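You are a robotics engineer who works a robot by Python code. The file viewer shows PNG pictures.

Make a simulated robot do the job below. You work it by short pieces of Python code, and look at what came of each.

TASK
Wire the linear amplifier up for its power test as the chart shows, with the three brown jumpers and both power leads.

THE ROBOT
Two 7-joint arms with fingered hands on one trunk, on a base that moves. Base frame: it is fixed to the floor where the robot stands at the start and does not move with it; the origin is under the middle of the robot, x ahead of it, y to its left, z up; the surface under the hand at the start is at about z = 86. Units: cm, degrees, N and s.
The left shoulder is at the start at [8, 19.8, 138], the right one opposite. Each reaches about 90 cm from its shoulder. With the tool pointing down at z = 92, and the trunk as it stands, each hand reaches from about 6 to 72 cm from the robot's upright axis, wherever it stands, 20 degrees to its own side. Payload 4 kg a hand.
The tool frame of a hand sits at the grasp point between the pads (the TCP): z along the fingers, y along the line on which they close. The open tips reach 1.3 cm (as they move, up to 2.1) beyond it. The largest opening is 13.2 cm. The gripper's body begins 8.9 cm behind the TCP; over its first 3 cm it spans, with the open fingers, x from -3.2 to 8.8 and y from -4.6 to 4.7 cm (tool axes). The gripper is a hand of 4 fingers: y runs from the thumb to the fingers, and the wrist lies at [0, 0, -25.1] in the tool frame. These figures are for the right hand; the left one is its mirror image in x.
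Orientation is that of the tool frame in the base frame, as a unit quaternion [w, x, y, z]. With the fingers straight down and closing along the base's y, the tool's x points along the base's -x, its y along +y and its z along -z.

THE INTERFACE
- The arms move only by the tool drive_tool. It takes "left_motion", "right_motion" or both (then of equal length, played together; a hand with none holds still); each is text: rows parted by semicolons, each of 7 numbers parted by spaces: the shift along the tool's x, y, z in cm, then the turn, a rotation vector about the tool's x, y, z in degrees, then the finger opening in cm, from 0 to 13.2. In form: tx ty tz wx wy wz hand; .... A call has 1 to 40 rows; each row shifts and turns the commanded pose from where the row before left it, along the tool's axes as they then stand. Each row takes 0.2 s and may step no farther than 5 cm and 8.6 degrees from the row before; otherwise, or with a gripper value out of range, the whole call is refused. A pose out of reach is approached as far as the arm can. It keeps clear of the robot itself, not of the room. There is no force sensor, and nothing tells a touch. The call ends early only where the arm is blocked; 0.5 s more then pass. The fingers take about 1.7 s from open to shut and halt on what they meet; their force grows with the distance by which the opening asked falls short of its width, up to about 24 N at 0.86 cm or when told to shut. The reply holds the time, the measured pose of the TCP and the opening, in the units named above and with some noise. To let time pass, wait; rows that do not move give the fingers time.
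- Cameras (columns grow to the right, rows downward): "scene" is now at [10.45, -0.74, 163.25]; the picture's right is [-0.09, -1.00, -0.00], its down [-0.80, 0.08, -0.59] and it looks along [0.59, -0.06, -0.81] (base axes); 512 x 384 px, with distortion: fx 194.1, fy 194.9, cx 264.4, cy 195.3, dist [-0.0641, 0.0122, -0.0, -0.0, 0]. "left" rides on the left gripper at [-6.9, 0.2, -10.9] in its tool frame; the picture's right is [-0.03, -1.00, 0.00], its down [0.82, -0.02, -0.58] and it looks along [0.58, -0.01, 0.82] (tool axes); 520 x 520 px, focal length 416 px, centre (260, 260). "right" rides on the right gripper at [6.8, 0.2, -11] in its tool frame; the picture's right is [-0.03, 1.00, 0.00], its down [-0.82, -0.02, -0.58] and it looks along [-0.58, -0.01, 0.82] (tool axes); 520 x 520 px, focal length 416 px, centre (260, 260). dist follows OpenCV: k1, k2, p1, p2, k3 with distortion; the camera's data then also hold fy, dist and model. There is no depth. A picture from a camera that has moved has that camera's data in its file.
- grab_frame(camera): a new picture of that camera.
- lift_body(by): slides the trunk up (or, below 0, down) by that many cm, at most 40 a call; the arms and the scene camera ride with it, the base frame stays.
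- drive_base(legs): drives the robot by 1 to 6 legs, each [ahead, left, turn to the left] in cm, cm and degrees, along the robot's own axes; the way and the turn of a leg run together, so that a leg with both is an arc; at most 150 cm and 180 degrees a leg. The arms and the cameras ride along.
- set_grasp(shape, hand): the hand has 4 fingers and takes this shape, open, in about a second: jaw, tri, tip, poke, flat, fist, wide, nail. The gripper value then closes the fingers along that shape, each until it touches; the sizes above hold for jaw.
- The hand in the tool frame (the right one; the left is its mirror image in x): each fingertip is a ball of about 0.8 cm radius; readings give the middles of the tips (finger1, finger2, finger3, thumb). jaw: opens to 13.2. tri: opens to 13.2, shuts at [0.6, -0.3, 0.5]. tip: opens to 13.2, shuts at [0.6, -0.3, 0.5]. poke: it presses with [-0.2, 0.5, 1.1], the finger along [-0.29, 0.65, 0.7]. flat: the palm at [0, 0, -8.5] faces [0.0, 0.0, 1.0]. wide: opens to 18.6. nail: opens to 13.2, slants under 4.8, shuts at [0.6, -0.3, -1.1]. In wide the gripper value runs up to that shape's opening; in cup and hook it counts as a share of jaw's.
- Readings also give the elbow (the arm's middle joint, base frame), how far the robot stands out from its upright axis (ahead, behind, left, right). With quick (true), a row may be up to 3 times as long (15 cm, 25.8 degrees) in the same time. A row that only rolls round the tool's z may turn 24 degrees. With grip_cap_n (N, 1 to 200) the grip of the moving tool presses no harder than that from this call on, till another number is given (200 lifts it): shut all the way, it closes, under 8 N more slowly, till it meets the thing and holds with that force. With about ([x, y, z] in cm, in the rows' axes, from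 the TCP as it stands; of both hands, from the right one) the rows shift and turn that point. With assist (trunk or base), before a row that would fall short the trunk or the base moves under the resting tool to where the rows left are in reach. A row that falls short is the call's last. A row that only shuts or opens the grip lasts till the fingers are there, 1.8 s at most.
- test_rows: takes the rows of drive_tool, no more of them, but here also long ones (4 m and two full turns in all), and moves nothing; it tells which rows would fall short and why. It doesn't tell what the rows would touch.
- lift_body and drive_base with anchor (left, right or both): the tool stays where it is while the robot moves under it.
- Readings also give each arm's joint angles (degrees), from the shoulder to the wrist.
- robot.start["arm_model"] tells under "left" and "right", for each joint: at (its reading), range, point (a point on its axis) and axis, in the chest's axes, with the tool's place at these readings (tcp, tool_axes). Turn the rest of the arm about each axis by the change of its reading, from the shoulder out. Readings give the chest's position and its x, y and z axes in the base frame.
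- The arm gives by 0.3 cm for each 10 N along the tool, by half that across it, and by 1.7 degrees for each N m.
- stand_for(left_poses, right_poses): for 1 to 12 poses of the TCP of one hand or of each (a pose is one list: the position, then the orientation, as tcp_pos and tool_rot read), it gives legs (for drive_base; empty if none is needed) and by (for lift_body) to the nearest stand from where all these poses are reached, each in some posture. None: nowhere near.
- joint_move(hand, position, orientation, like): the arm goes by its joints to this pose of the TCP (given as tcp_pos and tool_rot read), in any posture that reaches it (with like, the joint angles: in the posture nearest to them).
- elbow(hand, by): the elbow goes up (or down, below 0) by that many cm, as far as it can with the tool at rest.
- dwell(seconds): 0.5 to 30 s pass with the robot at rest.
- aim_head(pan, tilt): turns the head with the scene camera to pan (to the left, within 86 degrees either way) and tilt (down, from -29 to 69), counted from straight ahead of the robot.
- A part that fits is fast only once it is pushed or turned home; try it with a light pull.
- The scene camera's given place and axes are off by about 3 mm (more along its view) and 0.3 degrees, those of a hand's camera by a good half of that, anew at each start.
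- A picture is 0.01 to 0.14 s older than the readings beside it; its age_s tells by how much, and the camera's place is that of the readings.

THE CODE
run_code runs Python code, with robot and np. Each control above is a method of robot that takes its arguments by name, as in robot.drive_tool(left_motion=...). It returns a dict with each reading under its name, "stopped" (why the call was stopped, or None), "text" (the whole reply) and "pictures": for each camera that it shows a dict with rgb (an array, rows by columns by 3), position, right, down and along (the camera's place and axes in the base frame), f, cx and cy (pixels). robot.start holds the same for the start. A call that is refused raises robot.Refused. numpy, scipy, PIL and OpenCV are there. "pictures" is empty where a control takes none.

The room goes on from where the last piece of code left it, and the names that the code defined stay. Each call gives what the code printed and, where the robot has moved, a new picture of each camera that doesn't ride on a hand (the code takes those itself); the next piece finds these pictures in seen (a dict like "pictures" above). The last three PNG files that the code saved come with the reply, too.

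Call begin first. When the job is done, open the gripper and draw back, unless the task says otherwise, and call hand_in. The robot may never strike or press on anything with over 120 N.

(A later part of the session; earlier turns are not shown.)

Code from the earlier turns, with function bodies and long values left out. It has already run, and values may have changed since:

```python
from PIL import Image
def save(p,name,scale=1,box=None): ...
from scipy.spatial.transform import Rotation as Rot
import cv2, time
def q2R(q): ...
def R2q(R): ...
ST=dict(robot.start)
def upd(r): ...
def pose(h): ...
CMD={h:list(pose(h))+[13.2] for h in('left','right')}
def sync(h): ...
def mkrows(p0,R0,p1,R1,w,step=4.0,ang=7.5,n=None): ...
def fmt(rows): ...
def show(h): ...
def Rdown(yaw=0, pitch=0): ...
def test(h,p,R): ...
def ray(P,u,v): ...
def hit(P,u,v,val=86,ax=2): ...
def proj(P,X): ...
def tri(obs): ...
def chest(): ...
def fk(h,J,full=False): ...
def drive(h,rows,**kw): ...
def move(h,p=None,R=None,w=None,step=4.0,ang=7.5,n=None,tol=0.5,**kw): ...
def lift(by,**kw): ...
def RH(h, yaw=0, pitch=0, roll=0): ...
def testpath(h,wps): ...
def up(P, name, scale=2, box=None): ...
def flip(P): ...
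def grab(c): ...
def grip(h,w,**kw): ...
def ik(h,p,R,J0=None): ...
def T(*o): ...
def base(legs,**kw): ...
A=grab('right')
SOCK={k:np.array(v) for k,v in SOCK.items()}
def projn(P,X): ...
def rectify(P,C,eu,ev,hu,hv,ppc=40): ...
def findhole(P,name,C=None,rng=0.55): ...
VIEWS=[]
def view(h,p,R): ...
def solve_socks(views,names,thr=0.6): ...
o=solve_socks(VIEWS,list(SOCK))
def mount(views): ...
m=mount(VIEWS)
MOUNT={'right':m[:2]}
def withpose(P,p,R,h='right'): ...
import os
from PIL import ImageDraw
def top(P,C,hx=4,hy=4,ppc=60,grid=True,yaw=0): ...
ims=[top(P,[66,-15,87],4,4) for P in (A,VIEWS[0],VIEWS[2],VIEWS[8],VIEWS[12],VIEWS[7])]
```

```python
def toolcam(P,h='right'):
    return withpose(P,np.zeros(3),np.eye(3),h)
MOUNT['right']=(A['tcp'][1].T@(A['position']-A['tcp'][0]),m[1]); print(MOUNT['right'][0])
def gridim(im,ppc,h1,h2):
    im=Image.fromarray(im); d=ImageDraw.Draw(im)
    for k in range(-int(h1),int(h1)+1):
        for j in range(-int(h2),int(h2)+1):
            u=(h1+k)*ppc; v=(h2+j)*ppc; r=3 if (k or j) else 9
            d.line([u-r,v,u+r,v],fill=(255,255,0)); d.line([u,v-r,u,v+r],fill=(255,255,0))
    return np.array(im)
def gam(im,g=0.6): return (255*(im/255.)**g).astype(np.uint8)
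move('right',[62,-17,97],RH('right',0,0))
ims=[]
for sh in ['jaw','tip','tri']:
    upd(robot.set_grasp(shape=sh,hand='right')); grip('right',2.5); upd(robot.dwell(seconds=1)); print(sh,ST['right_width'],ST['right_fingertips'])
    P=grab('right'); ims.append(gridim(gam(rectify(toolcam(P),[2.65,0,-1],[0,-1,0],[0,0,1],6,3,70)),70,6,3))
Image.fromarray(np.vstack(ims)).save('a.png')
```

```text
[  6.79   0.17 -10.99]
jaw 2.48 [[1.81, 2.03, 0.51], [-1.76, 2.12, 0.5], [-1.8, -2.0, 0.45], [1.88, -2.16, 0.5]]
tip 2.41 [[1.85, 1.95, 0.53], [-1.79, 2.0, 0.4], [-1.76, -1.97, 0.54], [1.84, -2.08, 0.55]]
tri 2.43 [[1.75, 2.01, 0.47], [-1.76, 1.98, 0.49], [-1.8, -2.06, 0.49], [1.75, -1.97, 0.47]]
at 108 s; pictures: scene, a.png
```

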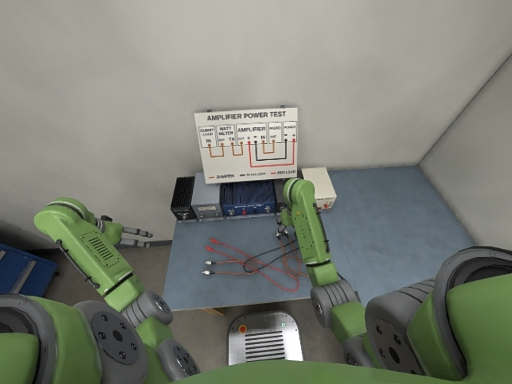

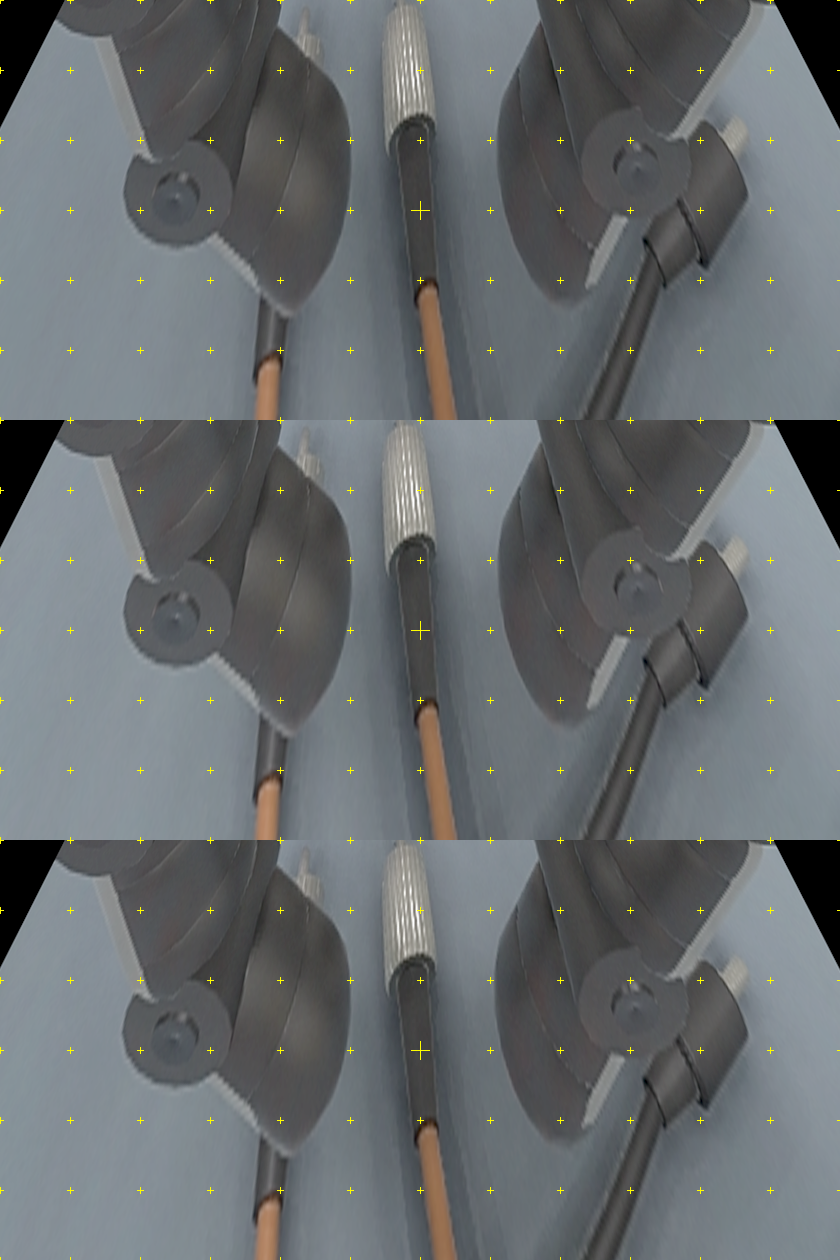

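```python
upd(robot.set_grasp(shape='jaw',hand='right')); grip('right',2.7)
def dirv(yaw): return np.array([np.cos(np.radians(yaw)),np.sin(np.radians(yaw)),0])
def look(h,wait=0.5):
    upd(robot.dwell(seconds=wait)); P=grab(h); P['hand']=h; P['cmd']=(CMD[h][0].copy(),CMD[h][1].copy()); return P
def hover(h,tip,yaw,back,zp,dz=3.0):
    p=np.array([tip[0],tip[1],zp+0.5+dz])-back*dirv(yaw)
    move(h,p,RH(h,yaw)); P=look(h)
    im=top(P,np.array([tip[0],tip[1],zp])-3*dirv(yaw),5,4,90,yaw=yaw)
    Image.fromarray(np.hstack([gam(im,0.8),np.array(Image.fromarray(gam(P['rgb'],0.8)).resize((900,900),Image.LANCZOS))])).save('a.png')
    print('read-cmd',P['tcp'][0]-CMD[h][0],ST[h+'_width']); return P
P=hover('right',[67.93,-16.58],9.5,3.3,86.95)
```

```text
read-cmd [-0.29  0.05 -0.02] 2.73
at 113 s; pictures: scene, a.png
```

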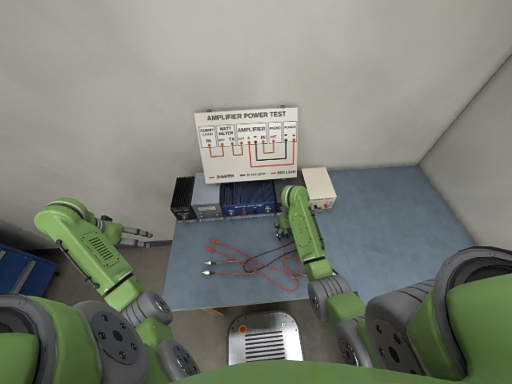

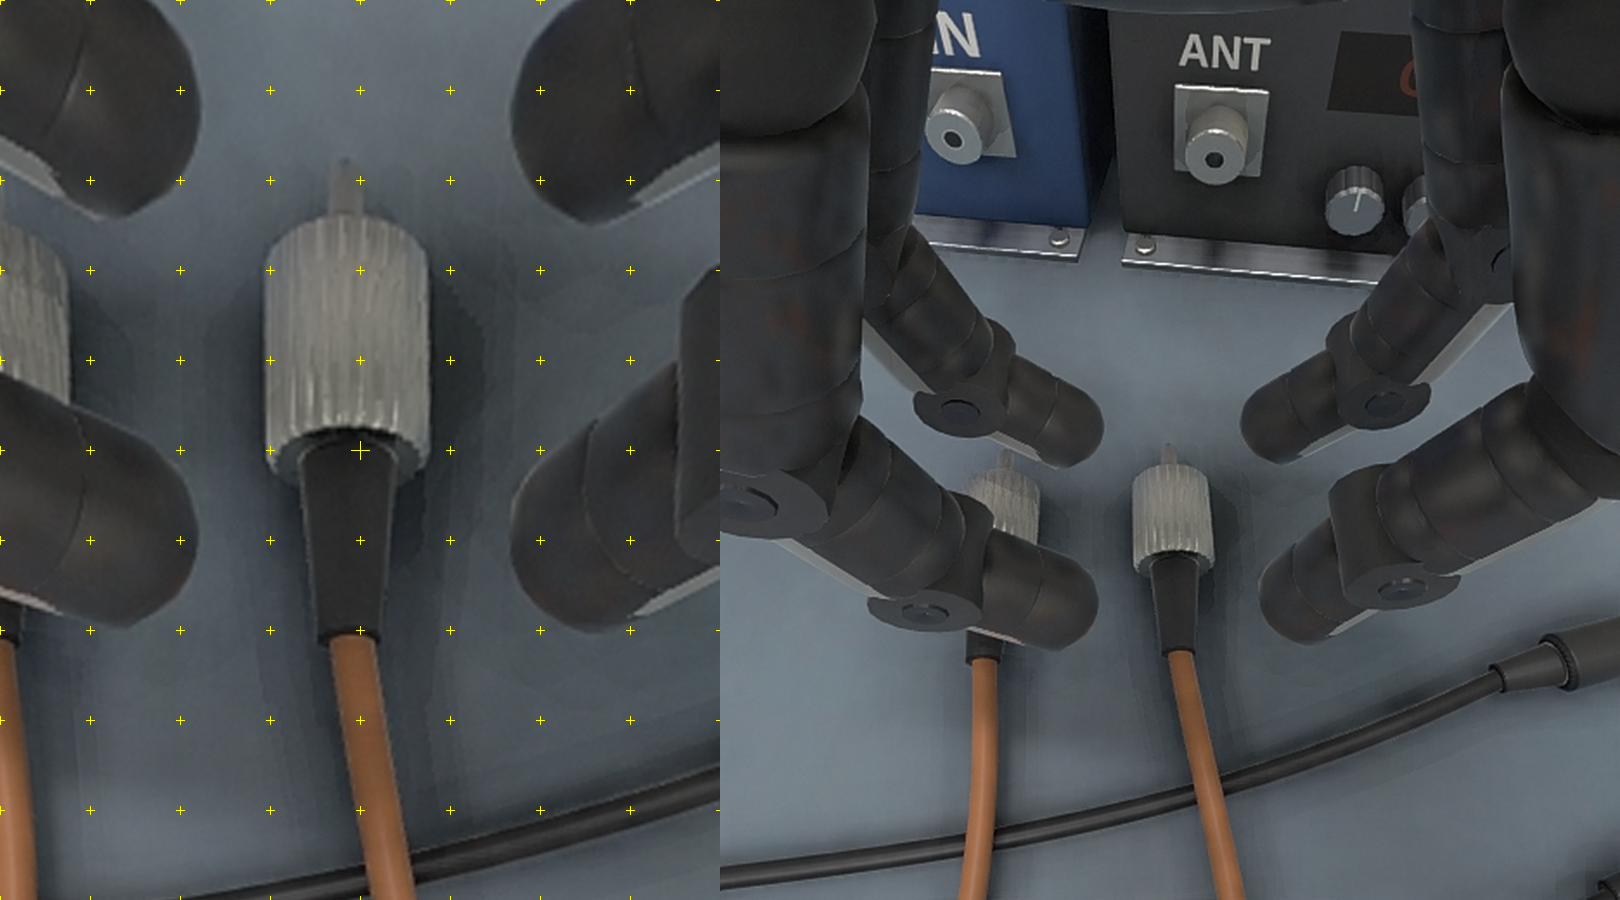

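```python
def rel(h,d,R=None,**kw): return move(h,CMD[h][0]+np.array(d,float),R,**kw)
rel('right',0.5*dirv(9.5)+0.1*dirv(99.5))
CMD['right'][0]=CMD['right'][0]+np.array([-0.18,0,0.05])
p=CMD['right'][0].copy(); PP=[]
for z in (88.4,87.9,87.7,87.5):
    move('right',[p[0],p[1],z],step=1); P=look('right'); PP.append(P)
    r=findhole(P,'ANT')
    print(z,P['tcp'][0],np.array(ST['right_fingertips'])[:,2],ST['right_width'],None if r is None else (r[0],r[1]))
Image.fromarray(np.vstack([np.hstack([gam(q['rgb'],.8) for q in PP[:2]]),np.hstack([gam(q['rgb'],.8) for q in PP[2:]])])).resize((1400,1400),Image.LANCZOS).save('a.png')
```

```text
88.4 [ 65.17 -17.07  88.44] [0.54 0.48 0.54 0.51] 2.73 (array([292.  ,  51.44]), 0.8138680458068848)
87.9 [ 65.01 -16.96  88.  ] [0.54 0.48 0.54 0.51] 2.73 (array([291.8 ,  41.47]), 0.844327986240387)
87.7 [ 65.08 -17.02  87.8 ] [0.54 0.48 0.54 0.51] 2.71 (array([292.77,  37.68]), 0.8406539559364319)
87.5 [ 65.15 -16.98  87.63] [0.54 0.5  0.54 0.51] 2.71 (array([293.5 ,  37.02]), 0.8517956137657166)
at 119 s; pictures: scene, a.png
```

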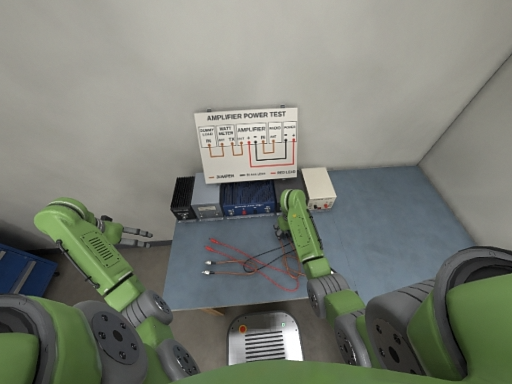

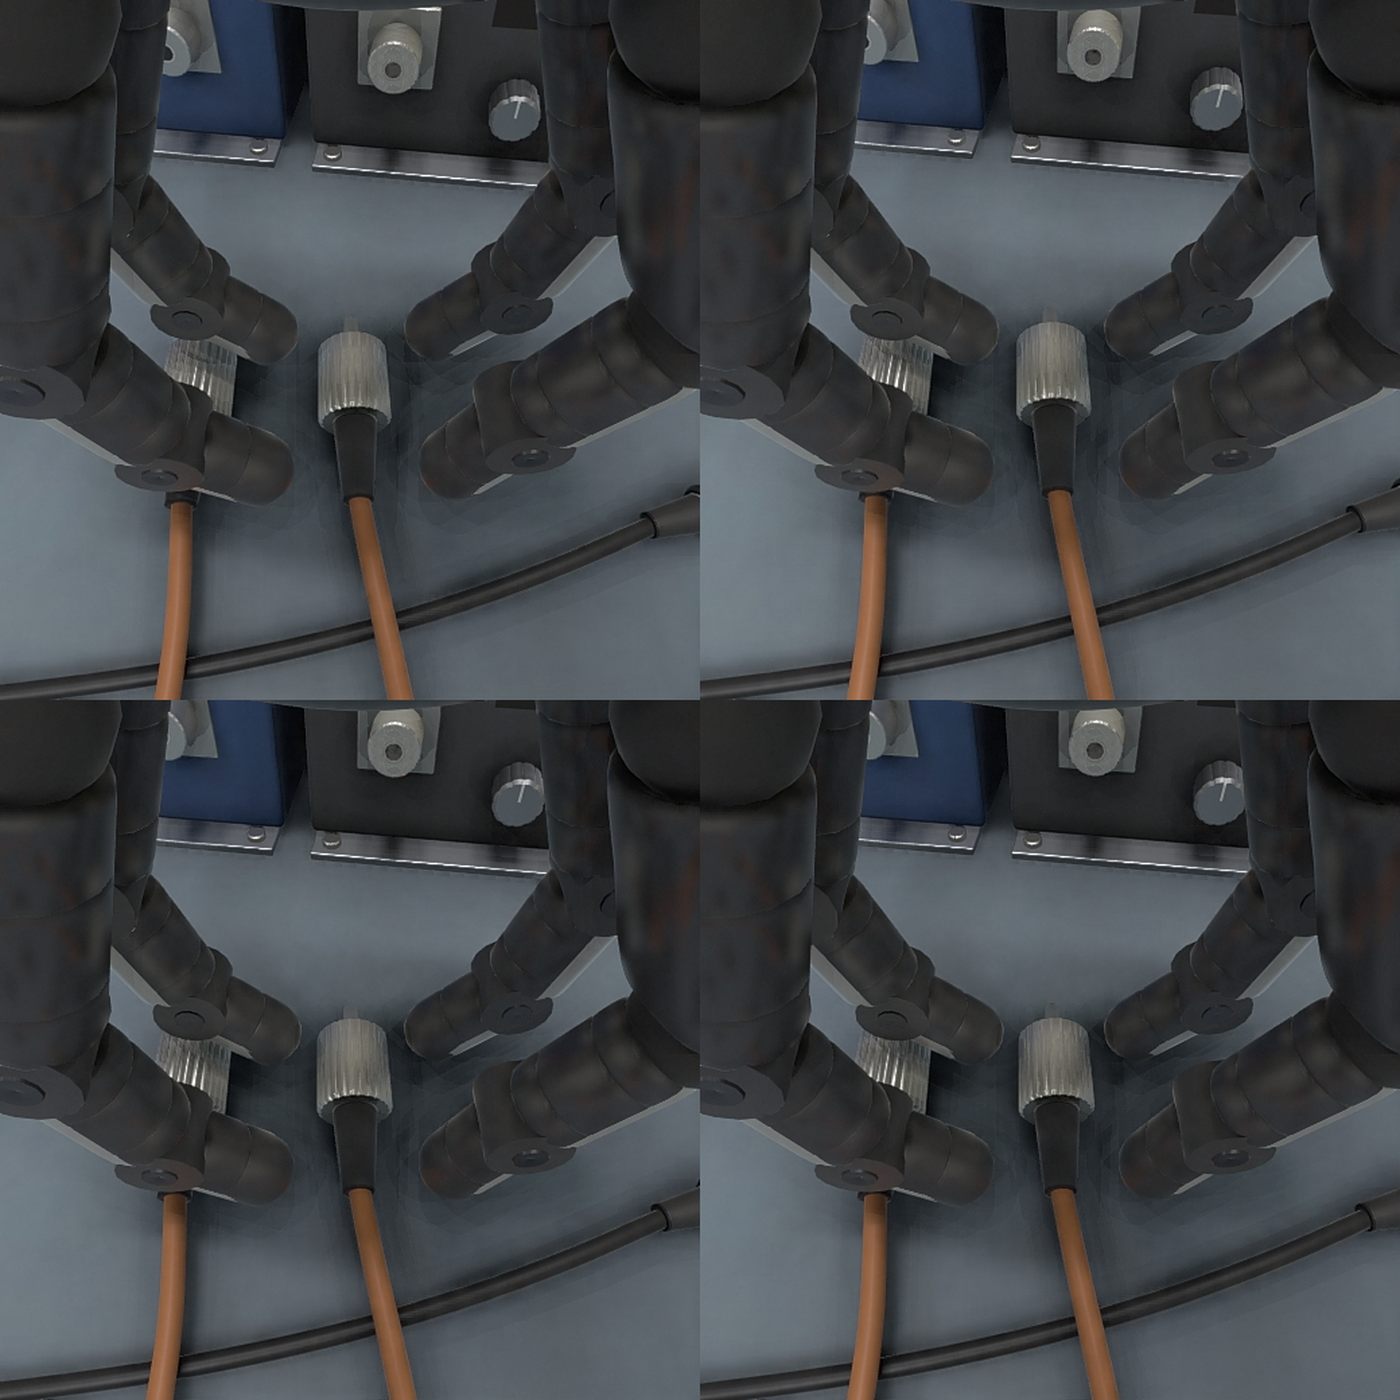

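```python
move('right',[p[0],p[1],87.9],step=1); grip('right',2.1); PP=[]
for z in (87.9,87.7,87.6,87.5,87.4):
    move('right',[p[0],p[1],z],step=1); P=look('right'); PP.append(P)
    r=findhole(P,'ANT')
    print(z,P['tcp'][0],np.array(ST['right_fingertips'])[:,1],ST['right_width'],None if r is None else (r[0],r[1]))
move('right',[p[0],p[1],87.62],step=1)
Image.fromarray(np.hstack([gam(q['rgb'],.8) for q in (PP[0],PP[-1])])).resize((1600,800),Image.LANCZOS).save('a.png')
```

```text
87.9 [ 65.09 -17.03  87.95] [ 1.77  1.92 -1.78 -1.79] 2.07 (array([294.92,  41.44]), 0.8566164970397949)
87.7 [ 65.01 -16.95  87.72] [ 1.77  1.92 -1.78 -1.79] 2.07 (array([294.84,  34.97]), 0.8687320351600647)
87.6 [ 65.   -16.95  87.72] [ 1.77  1.92 -1.78 -1.79] 2.07 (array([294.86,  34.89]), 0.8643830418586731)
87.5 [ 65.05 -16.87  87.5 ] [ 1.77  1.92 -1.78 -1.79] 2.07 (array([295.94,  30.31]), 0.8840787410736084)
87.4 [ 65.05 -16.87  87.5 ] [ 1.77  1.92 -1.78 -1.79] 2.07 (array([296.17,  30.39]), 0.8809252977371216)
at 126 s; pictures: scene, a.png
```

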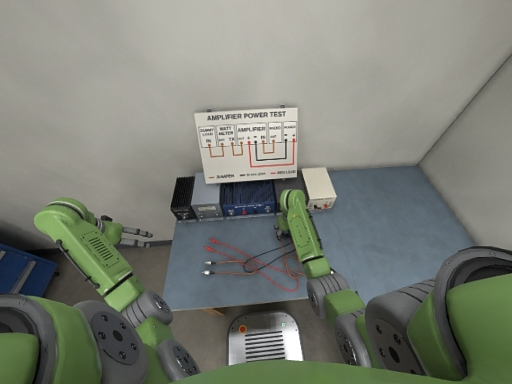

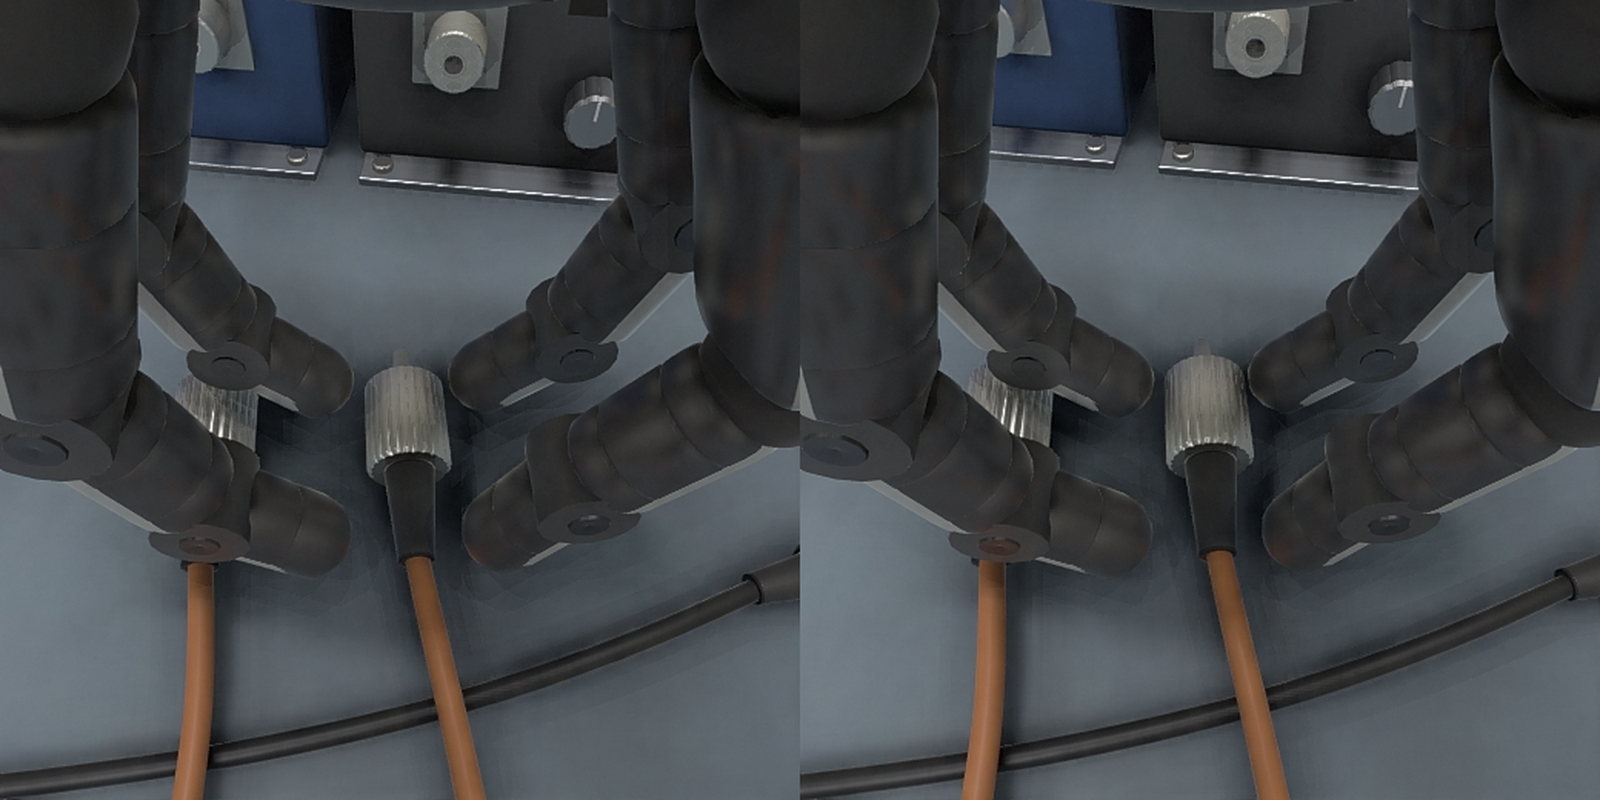

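```python
move('right',[p[0],p[1],87.45],step=1)
grip('right',0,grip_cap_n=7); G0=look('right'); print(ST['right_width'],ST['right_fingertips'])
grip('right',0,grip_cap_n=200); G1=look('right'); print(ST['right_width'],ST['right_fingertips'])
rel('right',[0,0,3.2],step=0.8); G2=look('right'); print(ST['right_width'],ST['right_fingertips'])
def crop(P,box=(160,170,360,420),s=3): return np.array(Image.fromarray(gam(P['rgb'],.75)).crop(box).resize((int((box[2]-box[0])*s),int((box[3]-box[1])*s)),Image.LANCZOS))
Image.fromarray(np.hstack([crop(q) for q in (G0,G1,G2)])).save('a.png'); save(G2,'b.png',2)
```

```text
0.83 [[1.76, 1.01, 0.48], [-1.78, 1.37, 0.47], [-1.75, -1.51, 0.53], [1.85, -0.98, 0.54]]
0.81 [[1.83, 0.93, 0.4], [-1.8, 1.16, 0.47], [-1.88, -1.41, 0.43], [1.92, -0.78, 0.37]]
0.82 [[1.83, 0.93, 0.4], [-1.8, 1.16, 0.47], [-1.88, -1.41, 0.43], [1.92, -0.78, 0.37]]
at 131 s; pictures: scene, a.png, b.png
```

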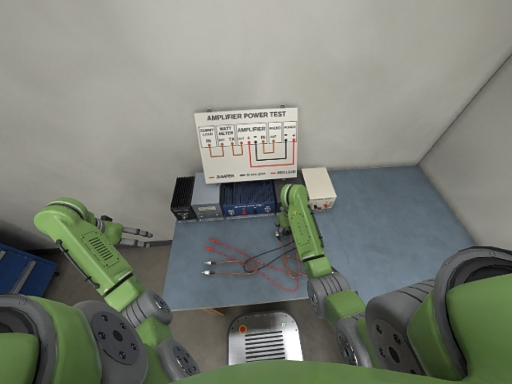

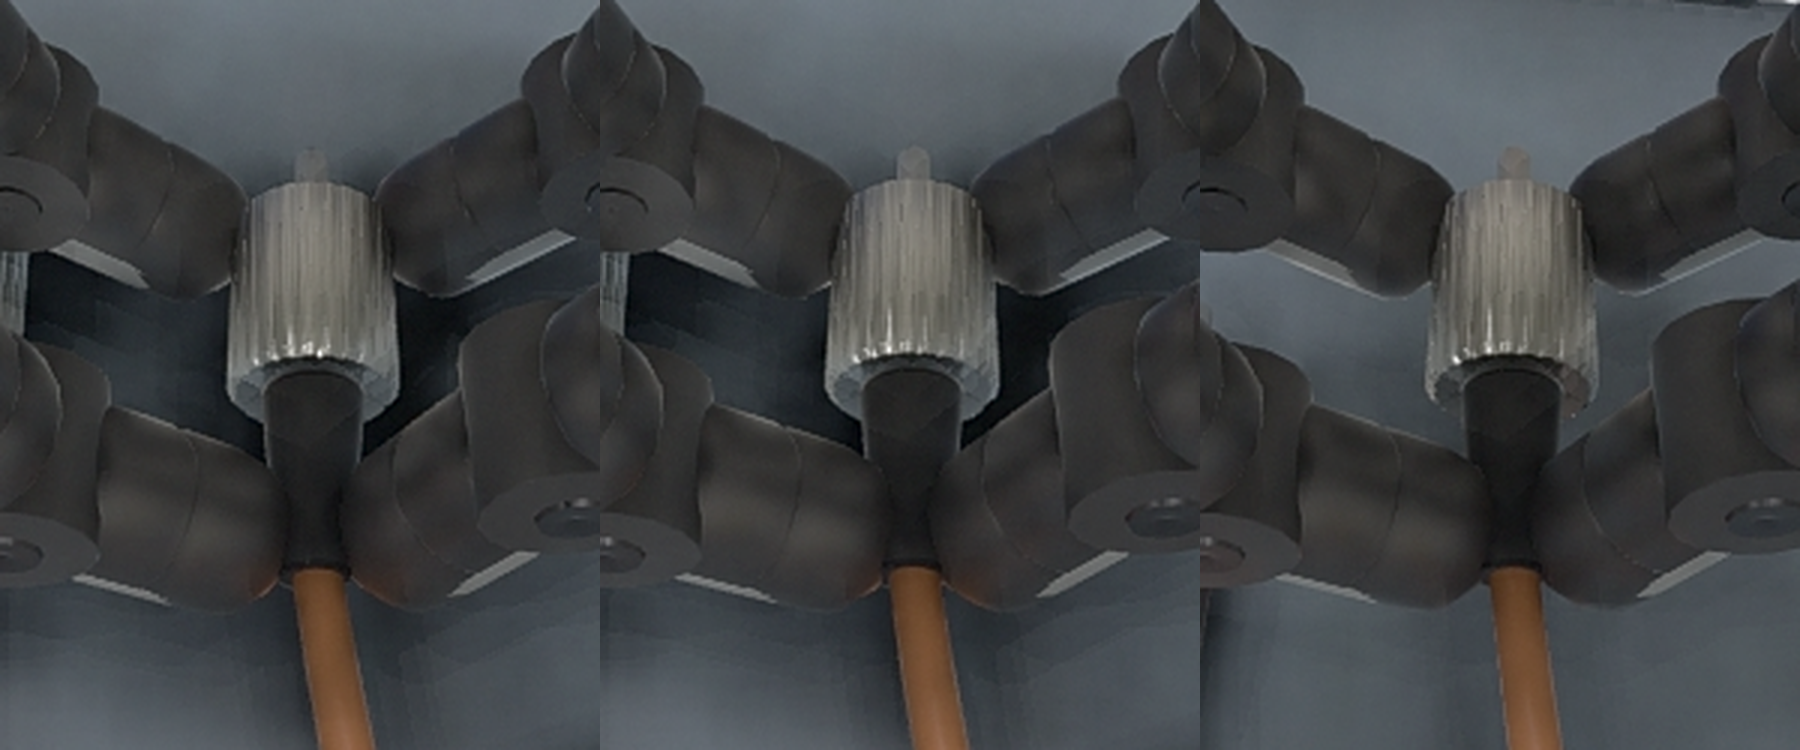

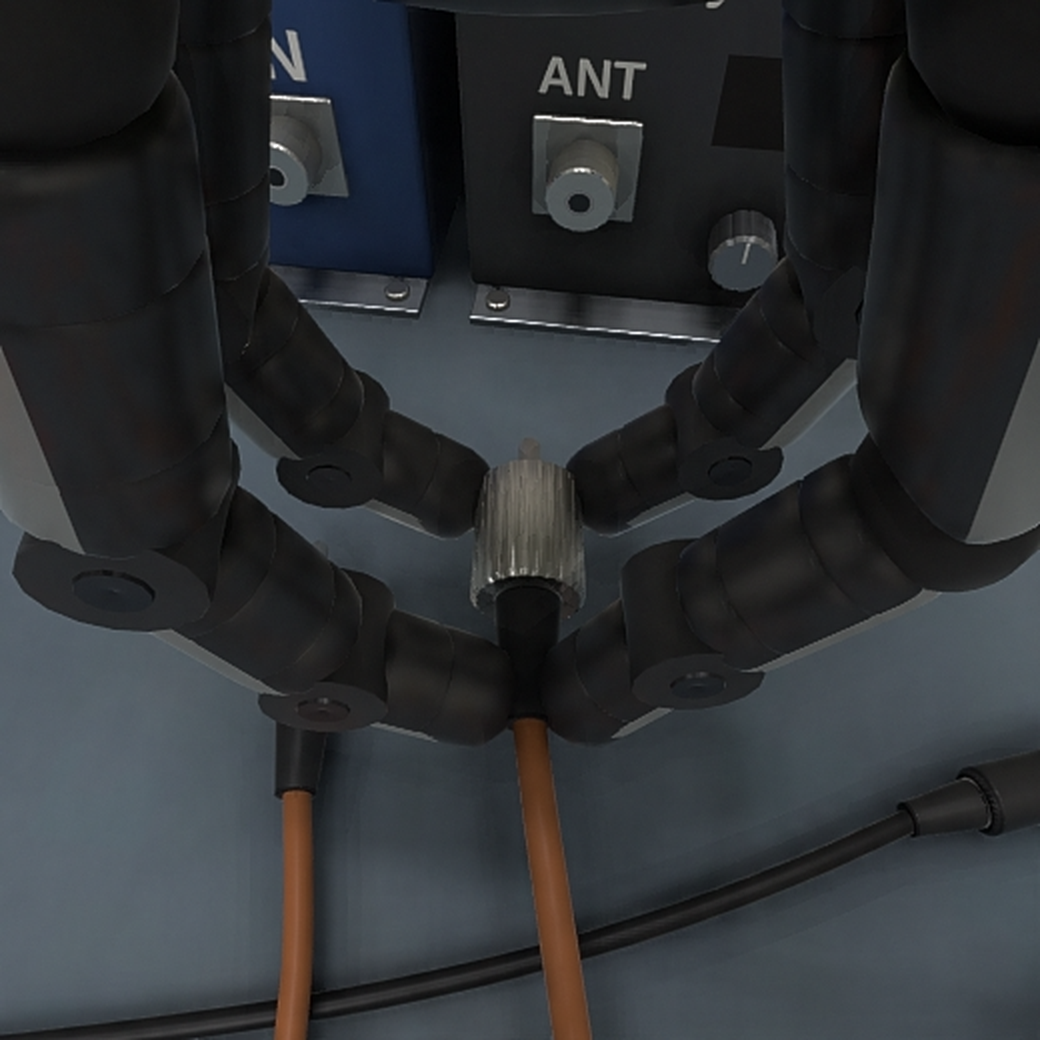

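```python
HELD={}
def sethold(h,P,ball,boot,zt=0.55,zb=None):
    C=toolcam(P,h); a=hit(C,*ball,zt); b=hit(C,*boot,zt if zb is None else zb); d=(a-b)/np.linalg.norm(a-b)
    HELD[h]=dict(ball=a,dir=d,tip=a+0.2*d,px=np.array(ball)); print('tip',a+0.2*d,'dir',d,'len',np.linalg.norm(a-b)+0.2)
def Rins(h):
    R=RH(h,0,0); d=R@HELD[h]['dir']; ax=np.cross(d,[1,0,0]); return Rot.from_rotvec(ax).as_matrix()@R
def pre(h,name,gap):
    R=Rins(h); return SOCK[name]-np.array([gap,0,0])-R@HELD[h]['tip'],R
def gaperr(h,name,P):
    # socket hole seen in picture vs. pin tip; the x distance comes from the camera's pose
    tipw=P['position']+np.array([P['right'],P['down'],P['along']]).T@(MOUNT[h][1].T@(HELD[h]['tip']-MOUNT[h][0]))
    r=findhole(P,name)
    e=r[3]-tipw; print('hole-tip',e,'score %.2f'%r[1],'px',r[0],'| cmd',CMD[h][0],'read',P['tcp'][0]); return e
sethold('right',G2,(264.7,224.3),(264.3,361.7))
move('right',*pre('right','ANT',2.0),step=1.5); P=look('right'); e=gaperr('right','ANT',P)
move('right',*pre('right','ANT',0.8),step=1.5); P2=look('right'); e=gaperr('right','ANT',P2)
Image.fromarray(np.hstack([crop(q,(180,120,350,380),4) for q in (P,P2)])).save('a.png')
tc=pre('right','ANT',0.8)[0]
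print(testpath('left',[([62,20,106],RH('left',-45,15)),([68,-3,103],RH('left',-78,22))]))
```

```text
tip [-3.14 -0.26  0.55] dir [-1.   -0.03  0.  ] len 5.386002893272468
hole-tip [ 1.95 -0.09  0.18] score 0.89 px [267.18 179.05] | cmd [ 69.95 -16.72  90.77] read [ 69.94 -16.65  90.69]
hole-tip [ 0.85 -0.13  0.07] score 0.82 px [268.16 201.75] | cmd [ 71.15 -16.72  90.77] read [ 71.09 -16.67  90.72]
every row is in reach
True
at 134 s; pictures: scene, a.png
```

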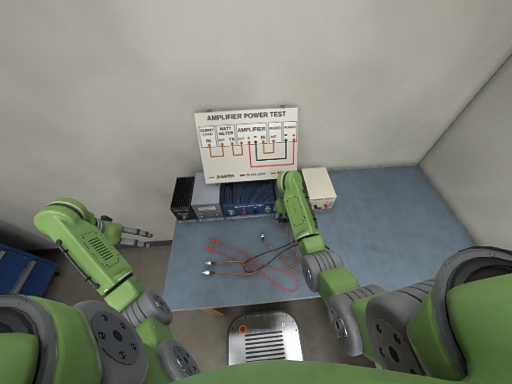

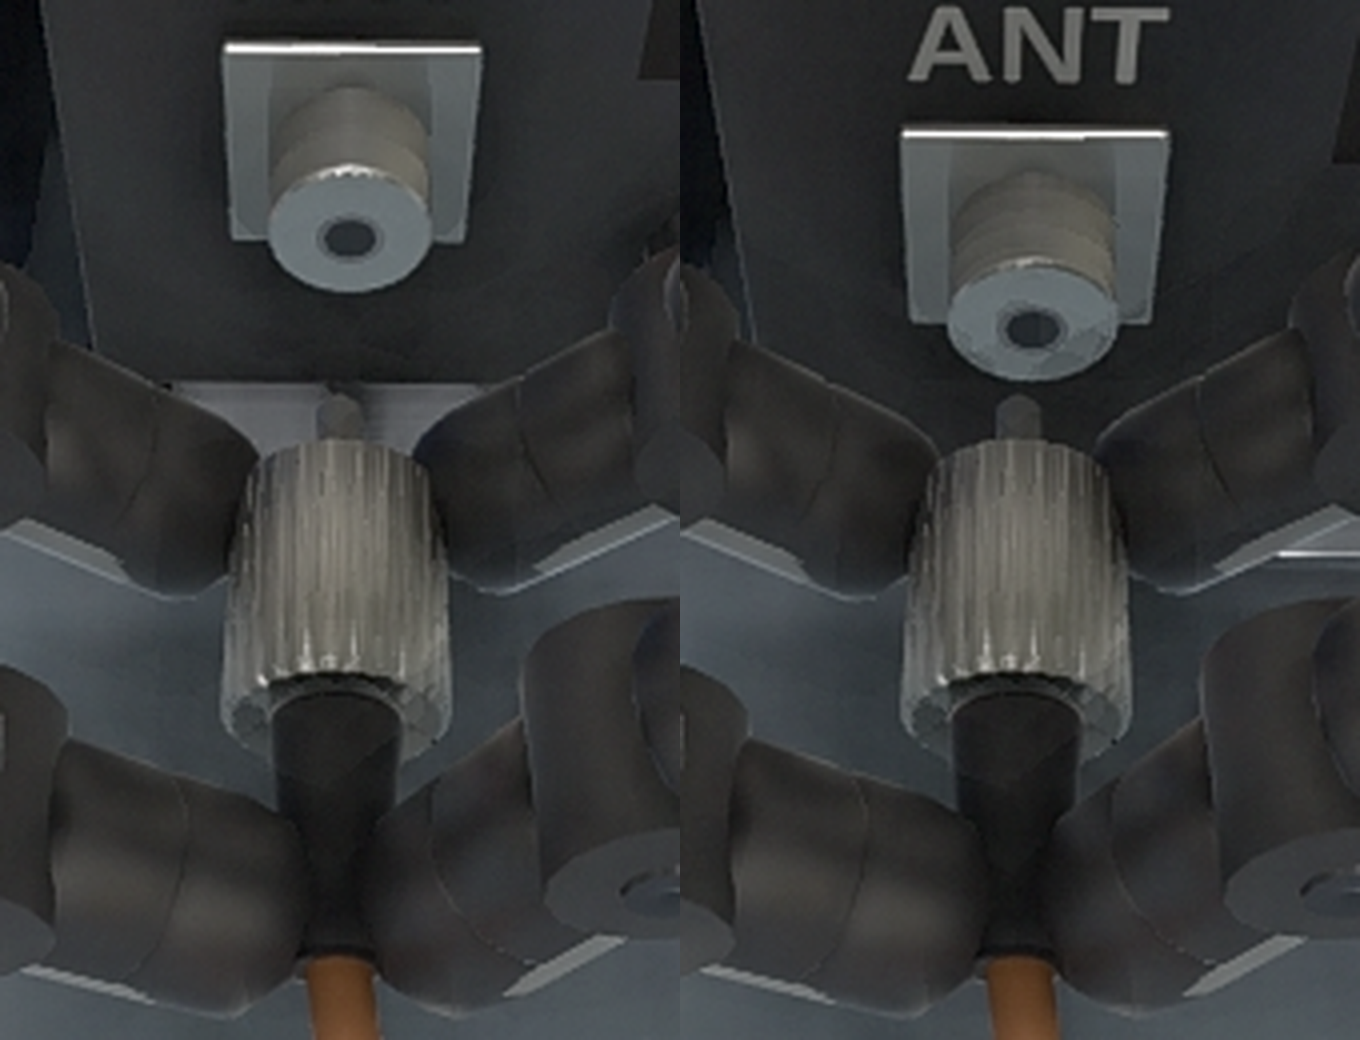

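```python
w=[([62,20,104],RH('left',-45,15)),([66,-1,100],RH('left',-78,22)),([67.5,-4,95],RH('left',-78,24))]
if testpath('left',w):
    move('left',*w[0],w=6.5); move('left',*w[1]); move('left',*w[2])
    Lp=look('left'); save(Lp,'b.png',2); show('left')
    u,v=proj(Lp,SOCK['ANT']); print(u,v)
    Image.fromarray(crop(Lp,(int(u)-50,int(v)-50,int(u)+90,int(v)+50),9)).save('a.png')
```

```text
every row is in reach
left p [67.33 -4.07 94.92] x [ 0.19 -0.89  0.4 ] y [-0.98 -0.21 -0.  ] z [ 0.09 -0.39 -0.91] w 6.46 J [-15.5, -2.4, 33.5, 73.3, 163.9, 113.1, -6.6] t 140.2
189.07762911218236 223.14228808901217
at 140 s; pictures: scene, b.png, a.png
```

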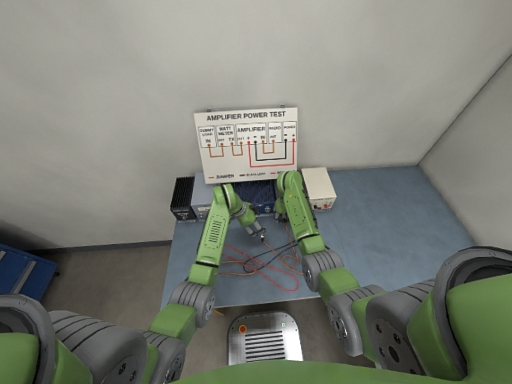

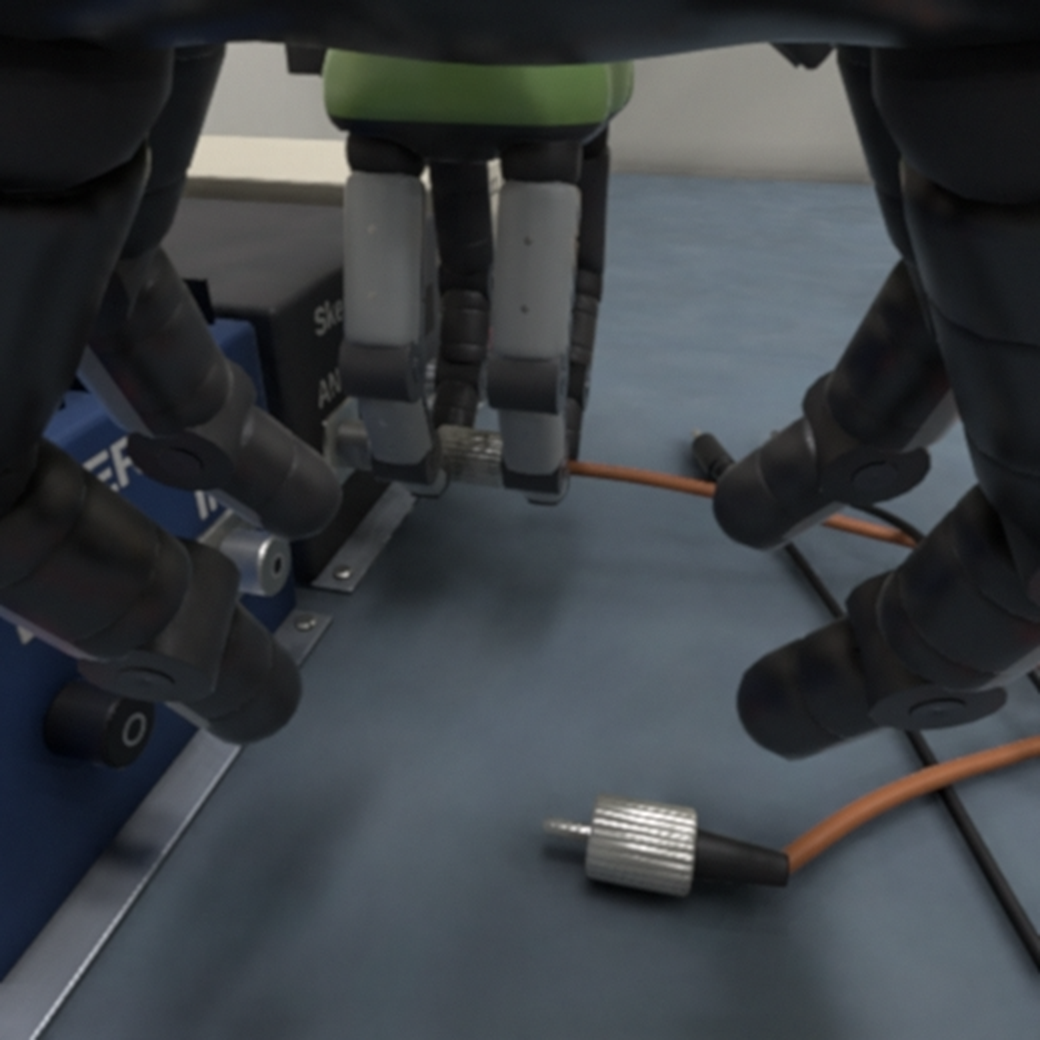

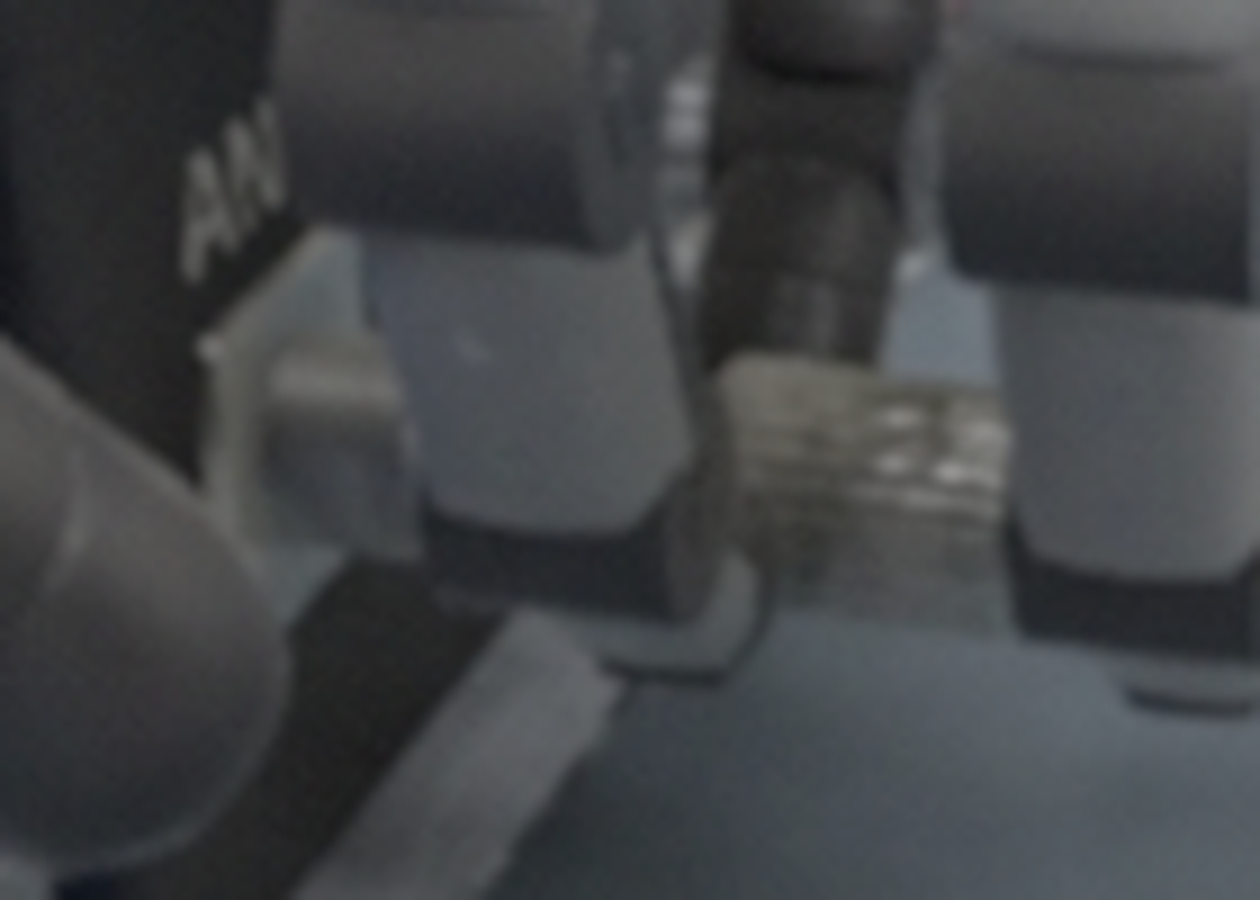

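```python
def side(P,name,ppc=130):
    C=SOCK[name]+np.array([-2,0,0])
    im=gam(rectify(P,C,[-1,0,0],[0,0,-1],5,2,ppc),0.7); im=Image.fromarray(im); d=ImageDraw.Draw(im)
    for z in (-1,0,1):
        for u in range(0,im.width,26): d.line([u,(2+z)*ppc,u+6,(2+z)*ppc],fill=(255,255,0))
    for k in range(11): d.line([k*ppc,0,k*ppc,12],fill=(255,255,0))
    return np.array(im)
fr=[look('left') for i in range(4)]; Lp=dict(fr[0]); Lp['rgb']=np.mean([f['rgb'] for f in fr],0).astype(np.uint8)
Image.fromarray(side(Lp,'ANT')).save('a.png')
```

```text
at 142 s; pictures: scene, a.png
```

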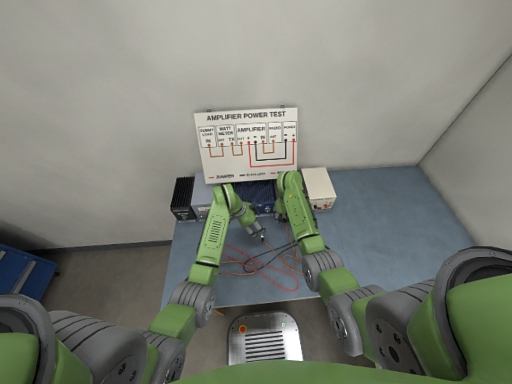

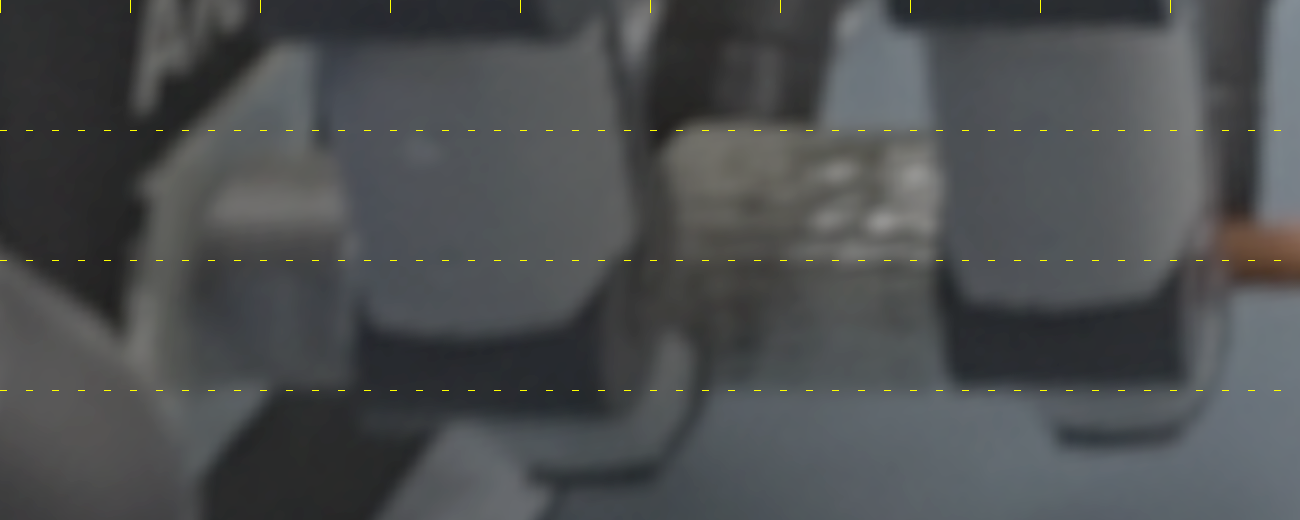

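```python
sethold('right',G2,(264.7,224.3),(264.3,361.7),0.37)
e=gaperr('right','ANT',P2)
tgt=CMD['right'][0]+np.array([e[0]-0.25,e[1],e[2]])
move('right',tgt+[-1,0,0],step=1); move('right',tgt,step=0.5)
P=look('right'); e=gaperr('right','ANT',P); Lp=look('left')
Image.fromarray(crop(P,(200,150,330,300),7)).save('a.png'); Image.fromarray(side(Lp,'ANT')).save('b.png')
```

```text
tip [-2.99 -0.25  0.37] dir [-1.   -0.03 -0.  ] len 5.3051120335853765
hole-tip [ 1.   -0.13 -0.11] score 0.82 px [268.16 201.75] | cmd [ 71.15 -16.72  90.77] read [ 71.09 -16.67  90.72]
hole-tip [0.14 0.07 0.08] score 0.65 px [262.79 215.57] | cmd [ 71.9  -16.85  90.66] read [ 71.92 -16.77  90.56]
at 145 s; pictures: scene, a.png, b.png
```

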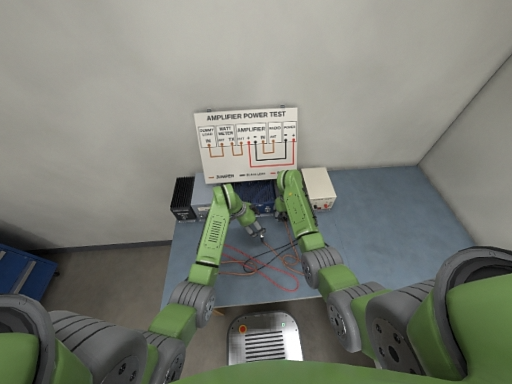

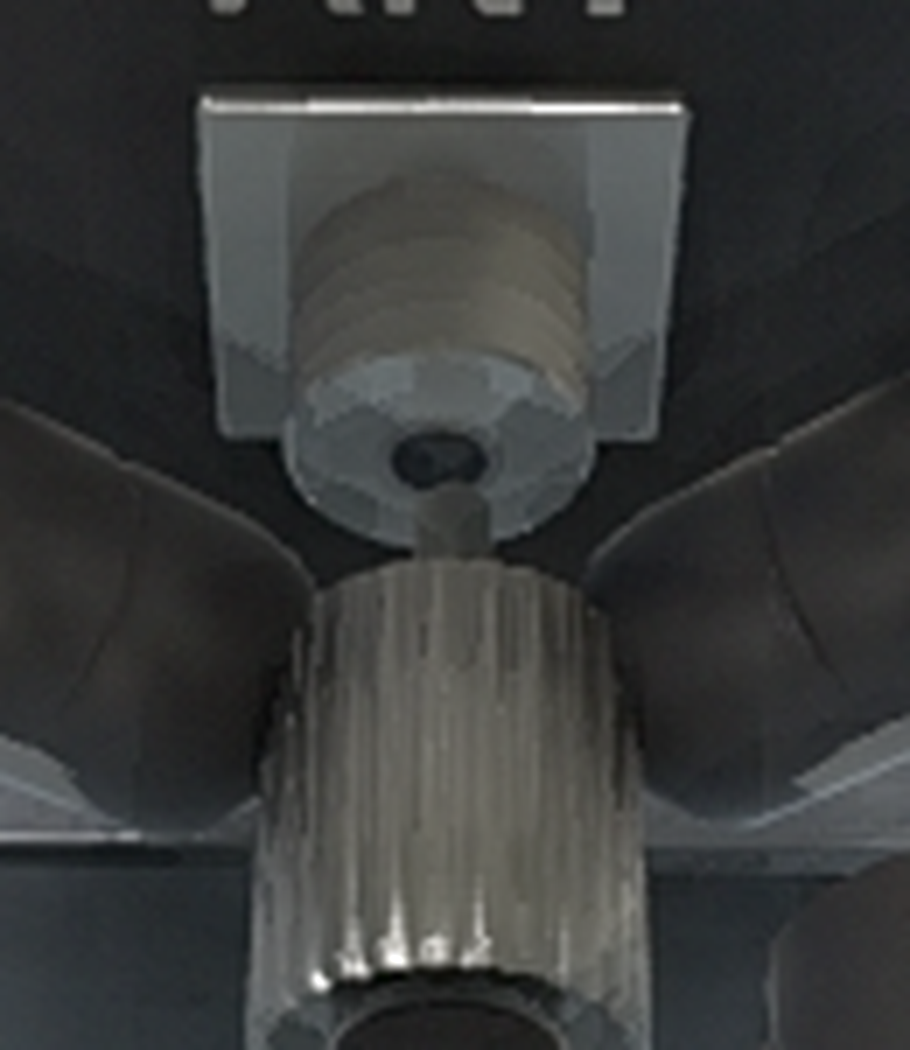

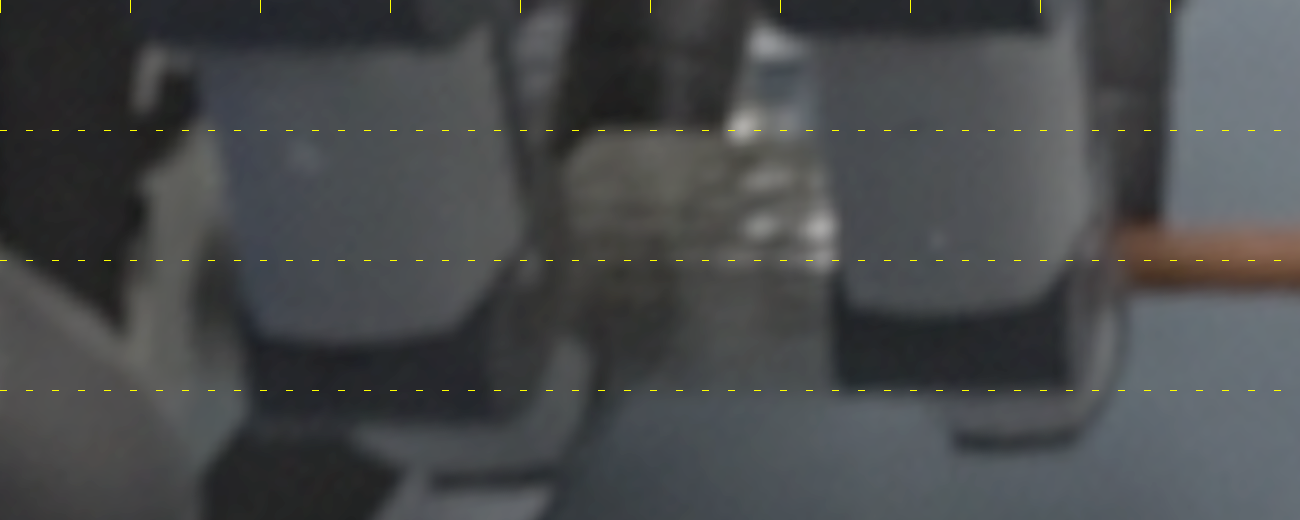

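```python
PP=[]
for d in ([0.5,0.04,0],[0.5,0,0],[0.4,0,0]):
    rel('right',d,step=0.25); P=look('right'); PP.append(P); print(CMD['right'][0],P['tcp'][0],ST['right_fingertips'])
Image.fromarray(np.hstack([crop(q,(205,160,325,380),5) for q in PP])).save('a.png'); Lp=look('left'); Image.fromarray(side(Lp,'ANT')).save('b.png')
```

```text
[ 72.4  -16.81  90.66] [ 72.37 -16.7   90.62] [[1.83, 0.93, 0.4], [-1.8, 1.16, 0.47], [-1.88, -1.41, 0.43], [1.92, -0.78, 0.37]]
[ 72.9  -16.81  90.66] [ 72.74 -16.68  90.67] [[1.83, 0.93, 0.4], [-1.8, 1.16, 0.47], [-1.88, -1.41, 0.43], [1.92, -0.78, 0.37]]
[ 73.3  -16.81  90.66] [ 72.97 -16.73  90.63] [[1.83, 0.93, 0.4], [-1.8, 1.16, 0.47], [-1.88, -1.41, 0.43], [1.92, -0.78, 0.37]]
at 150 s; pictures: scene, a.png, b.png
```

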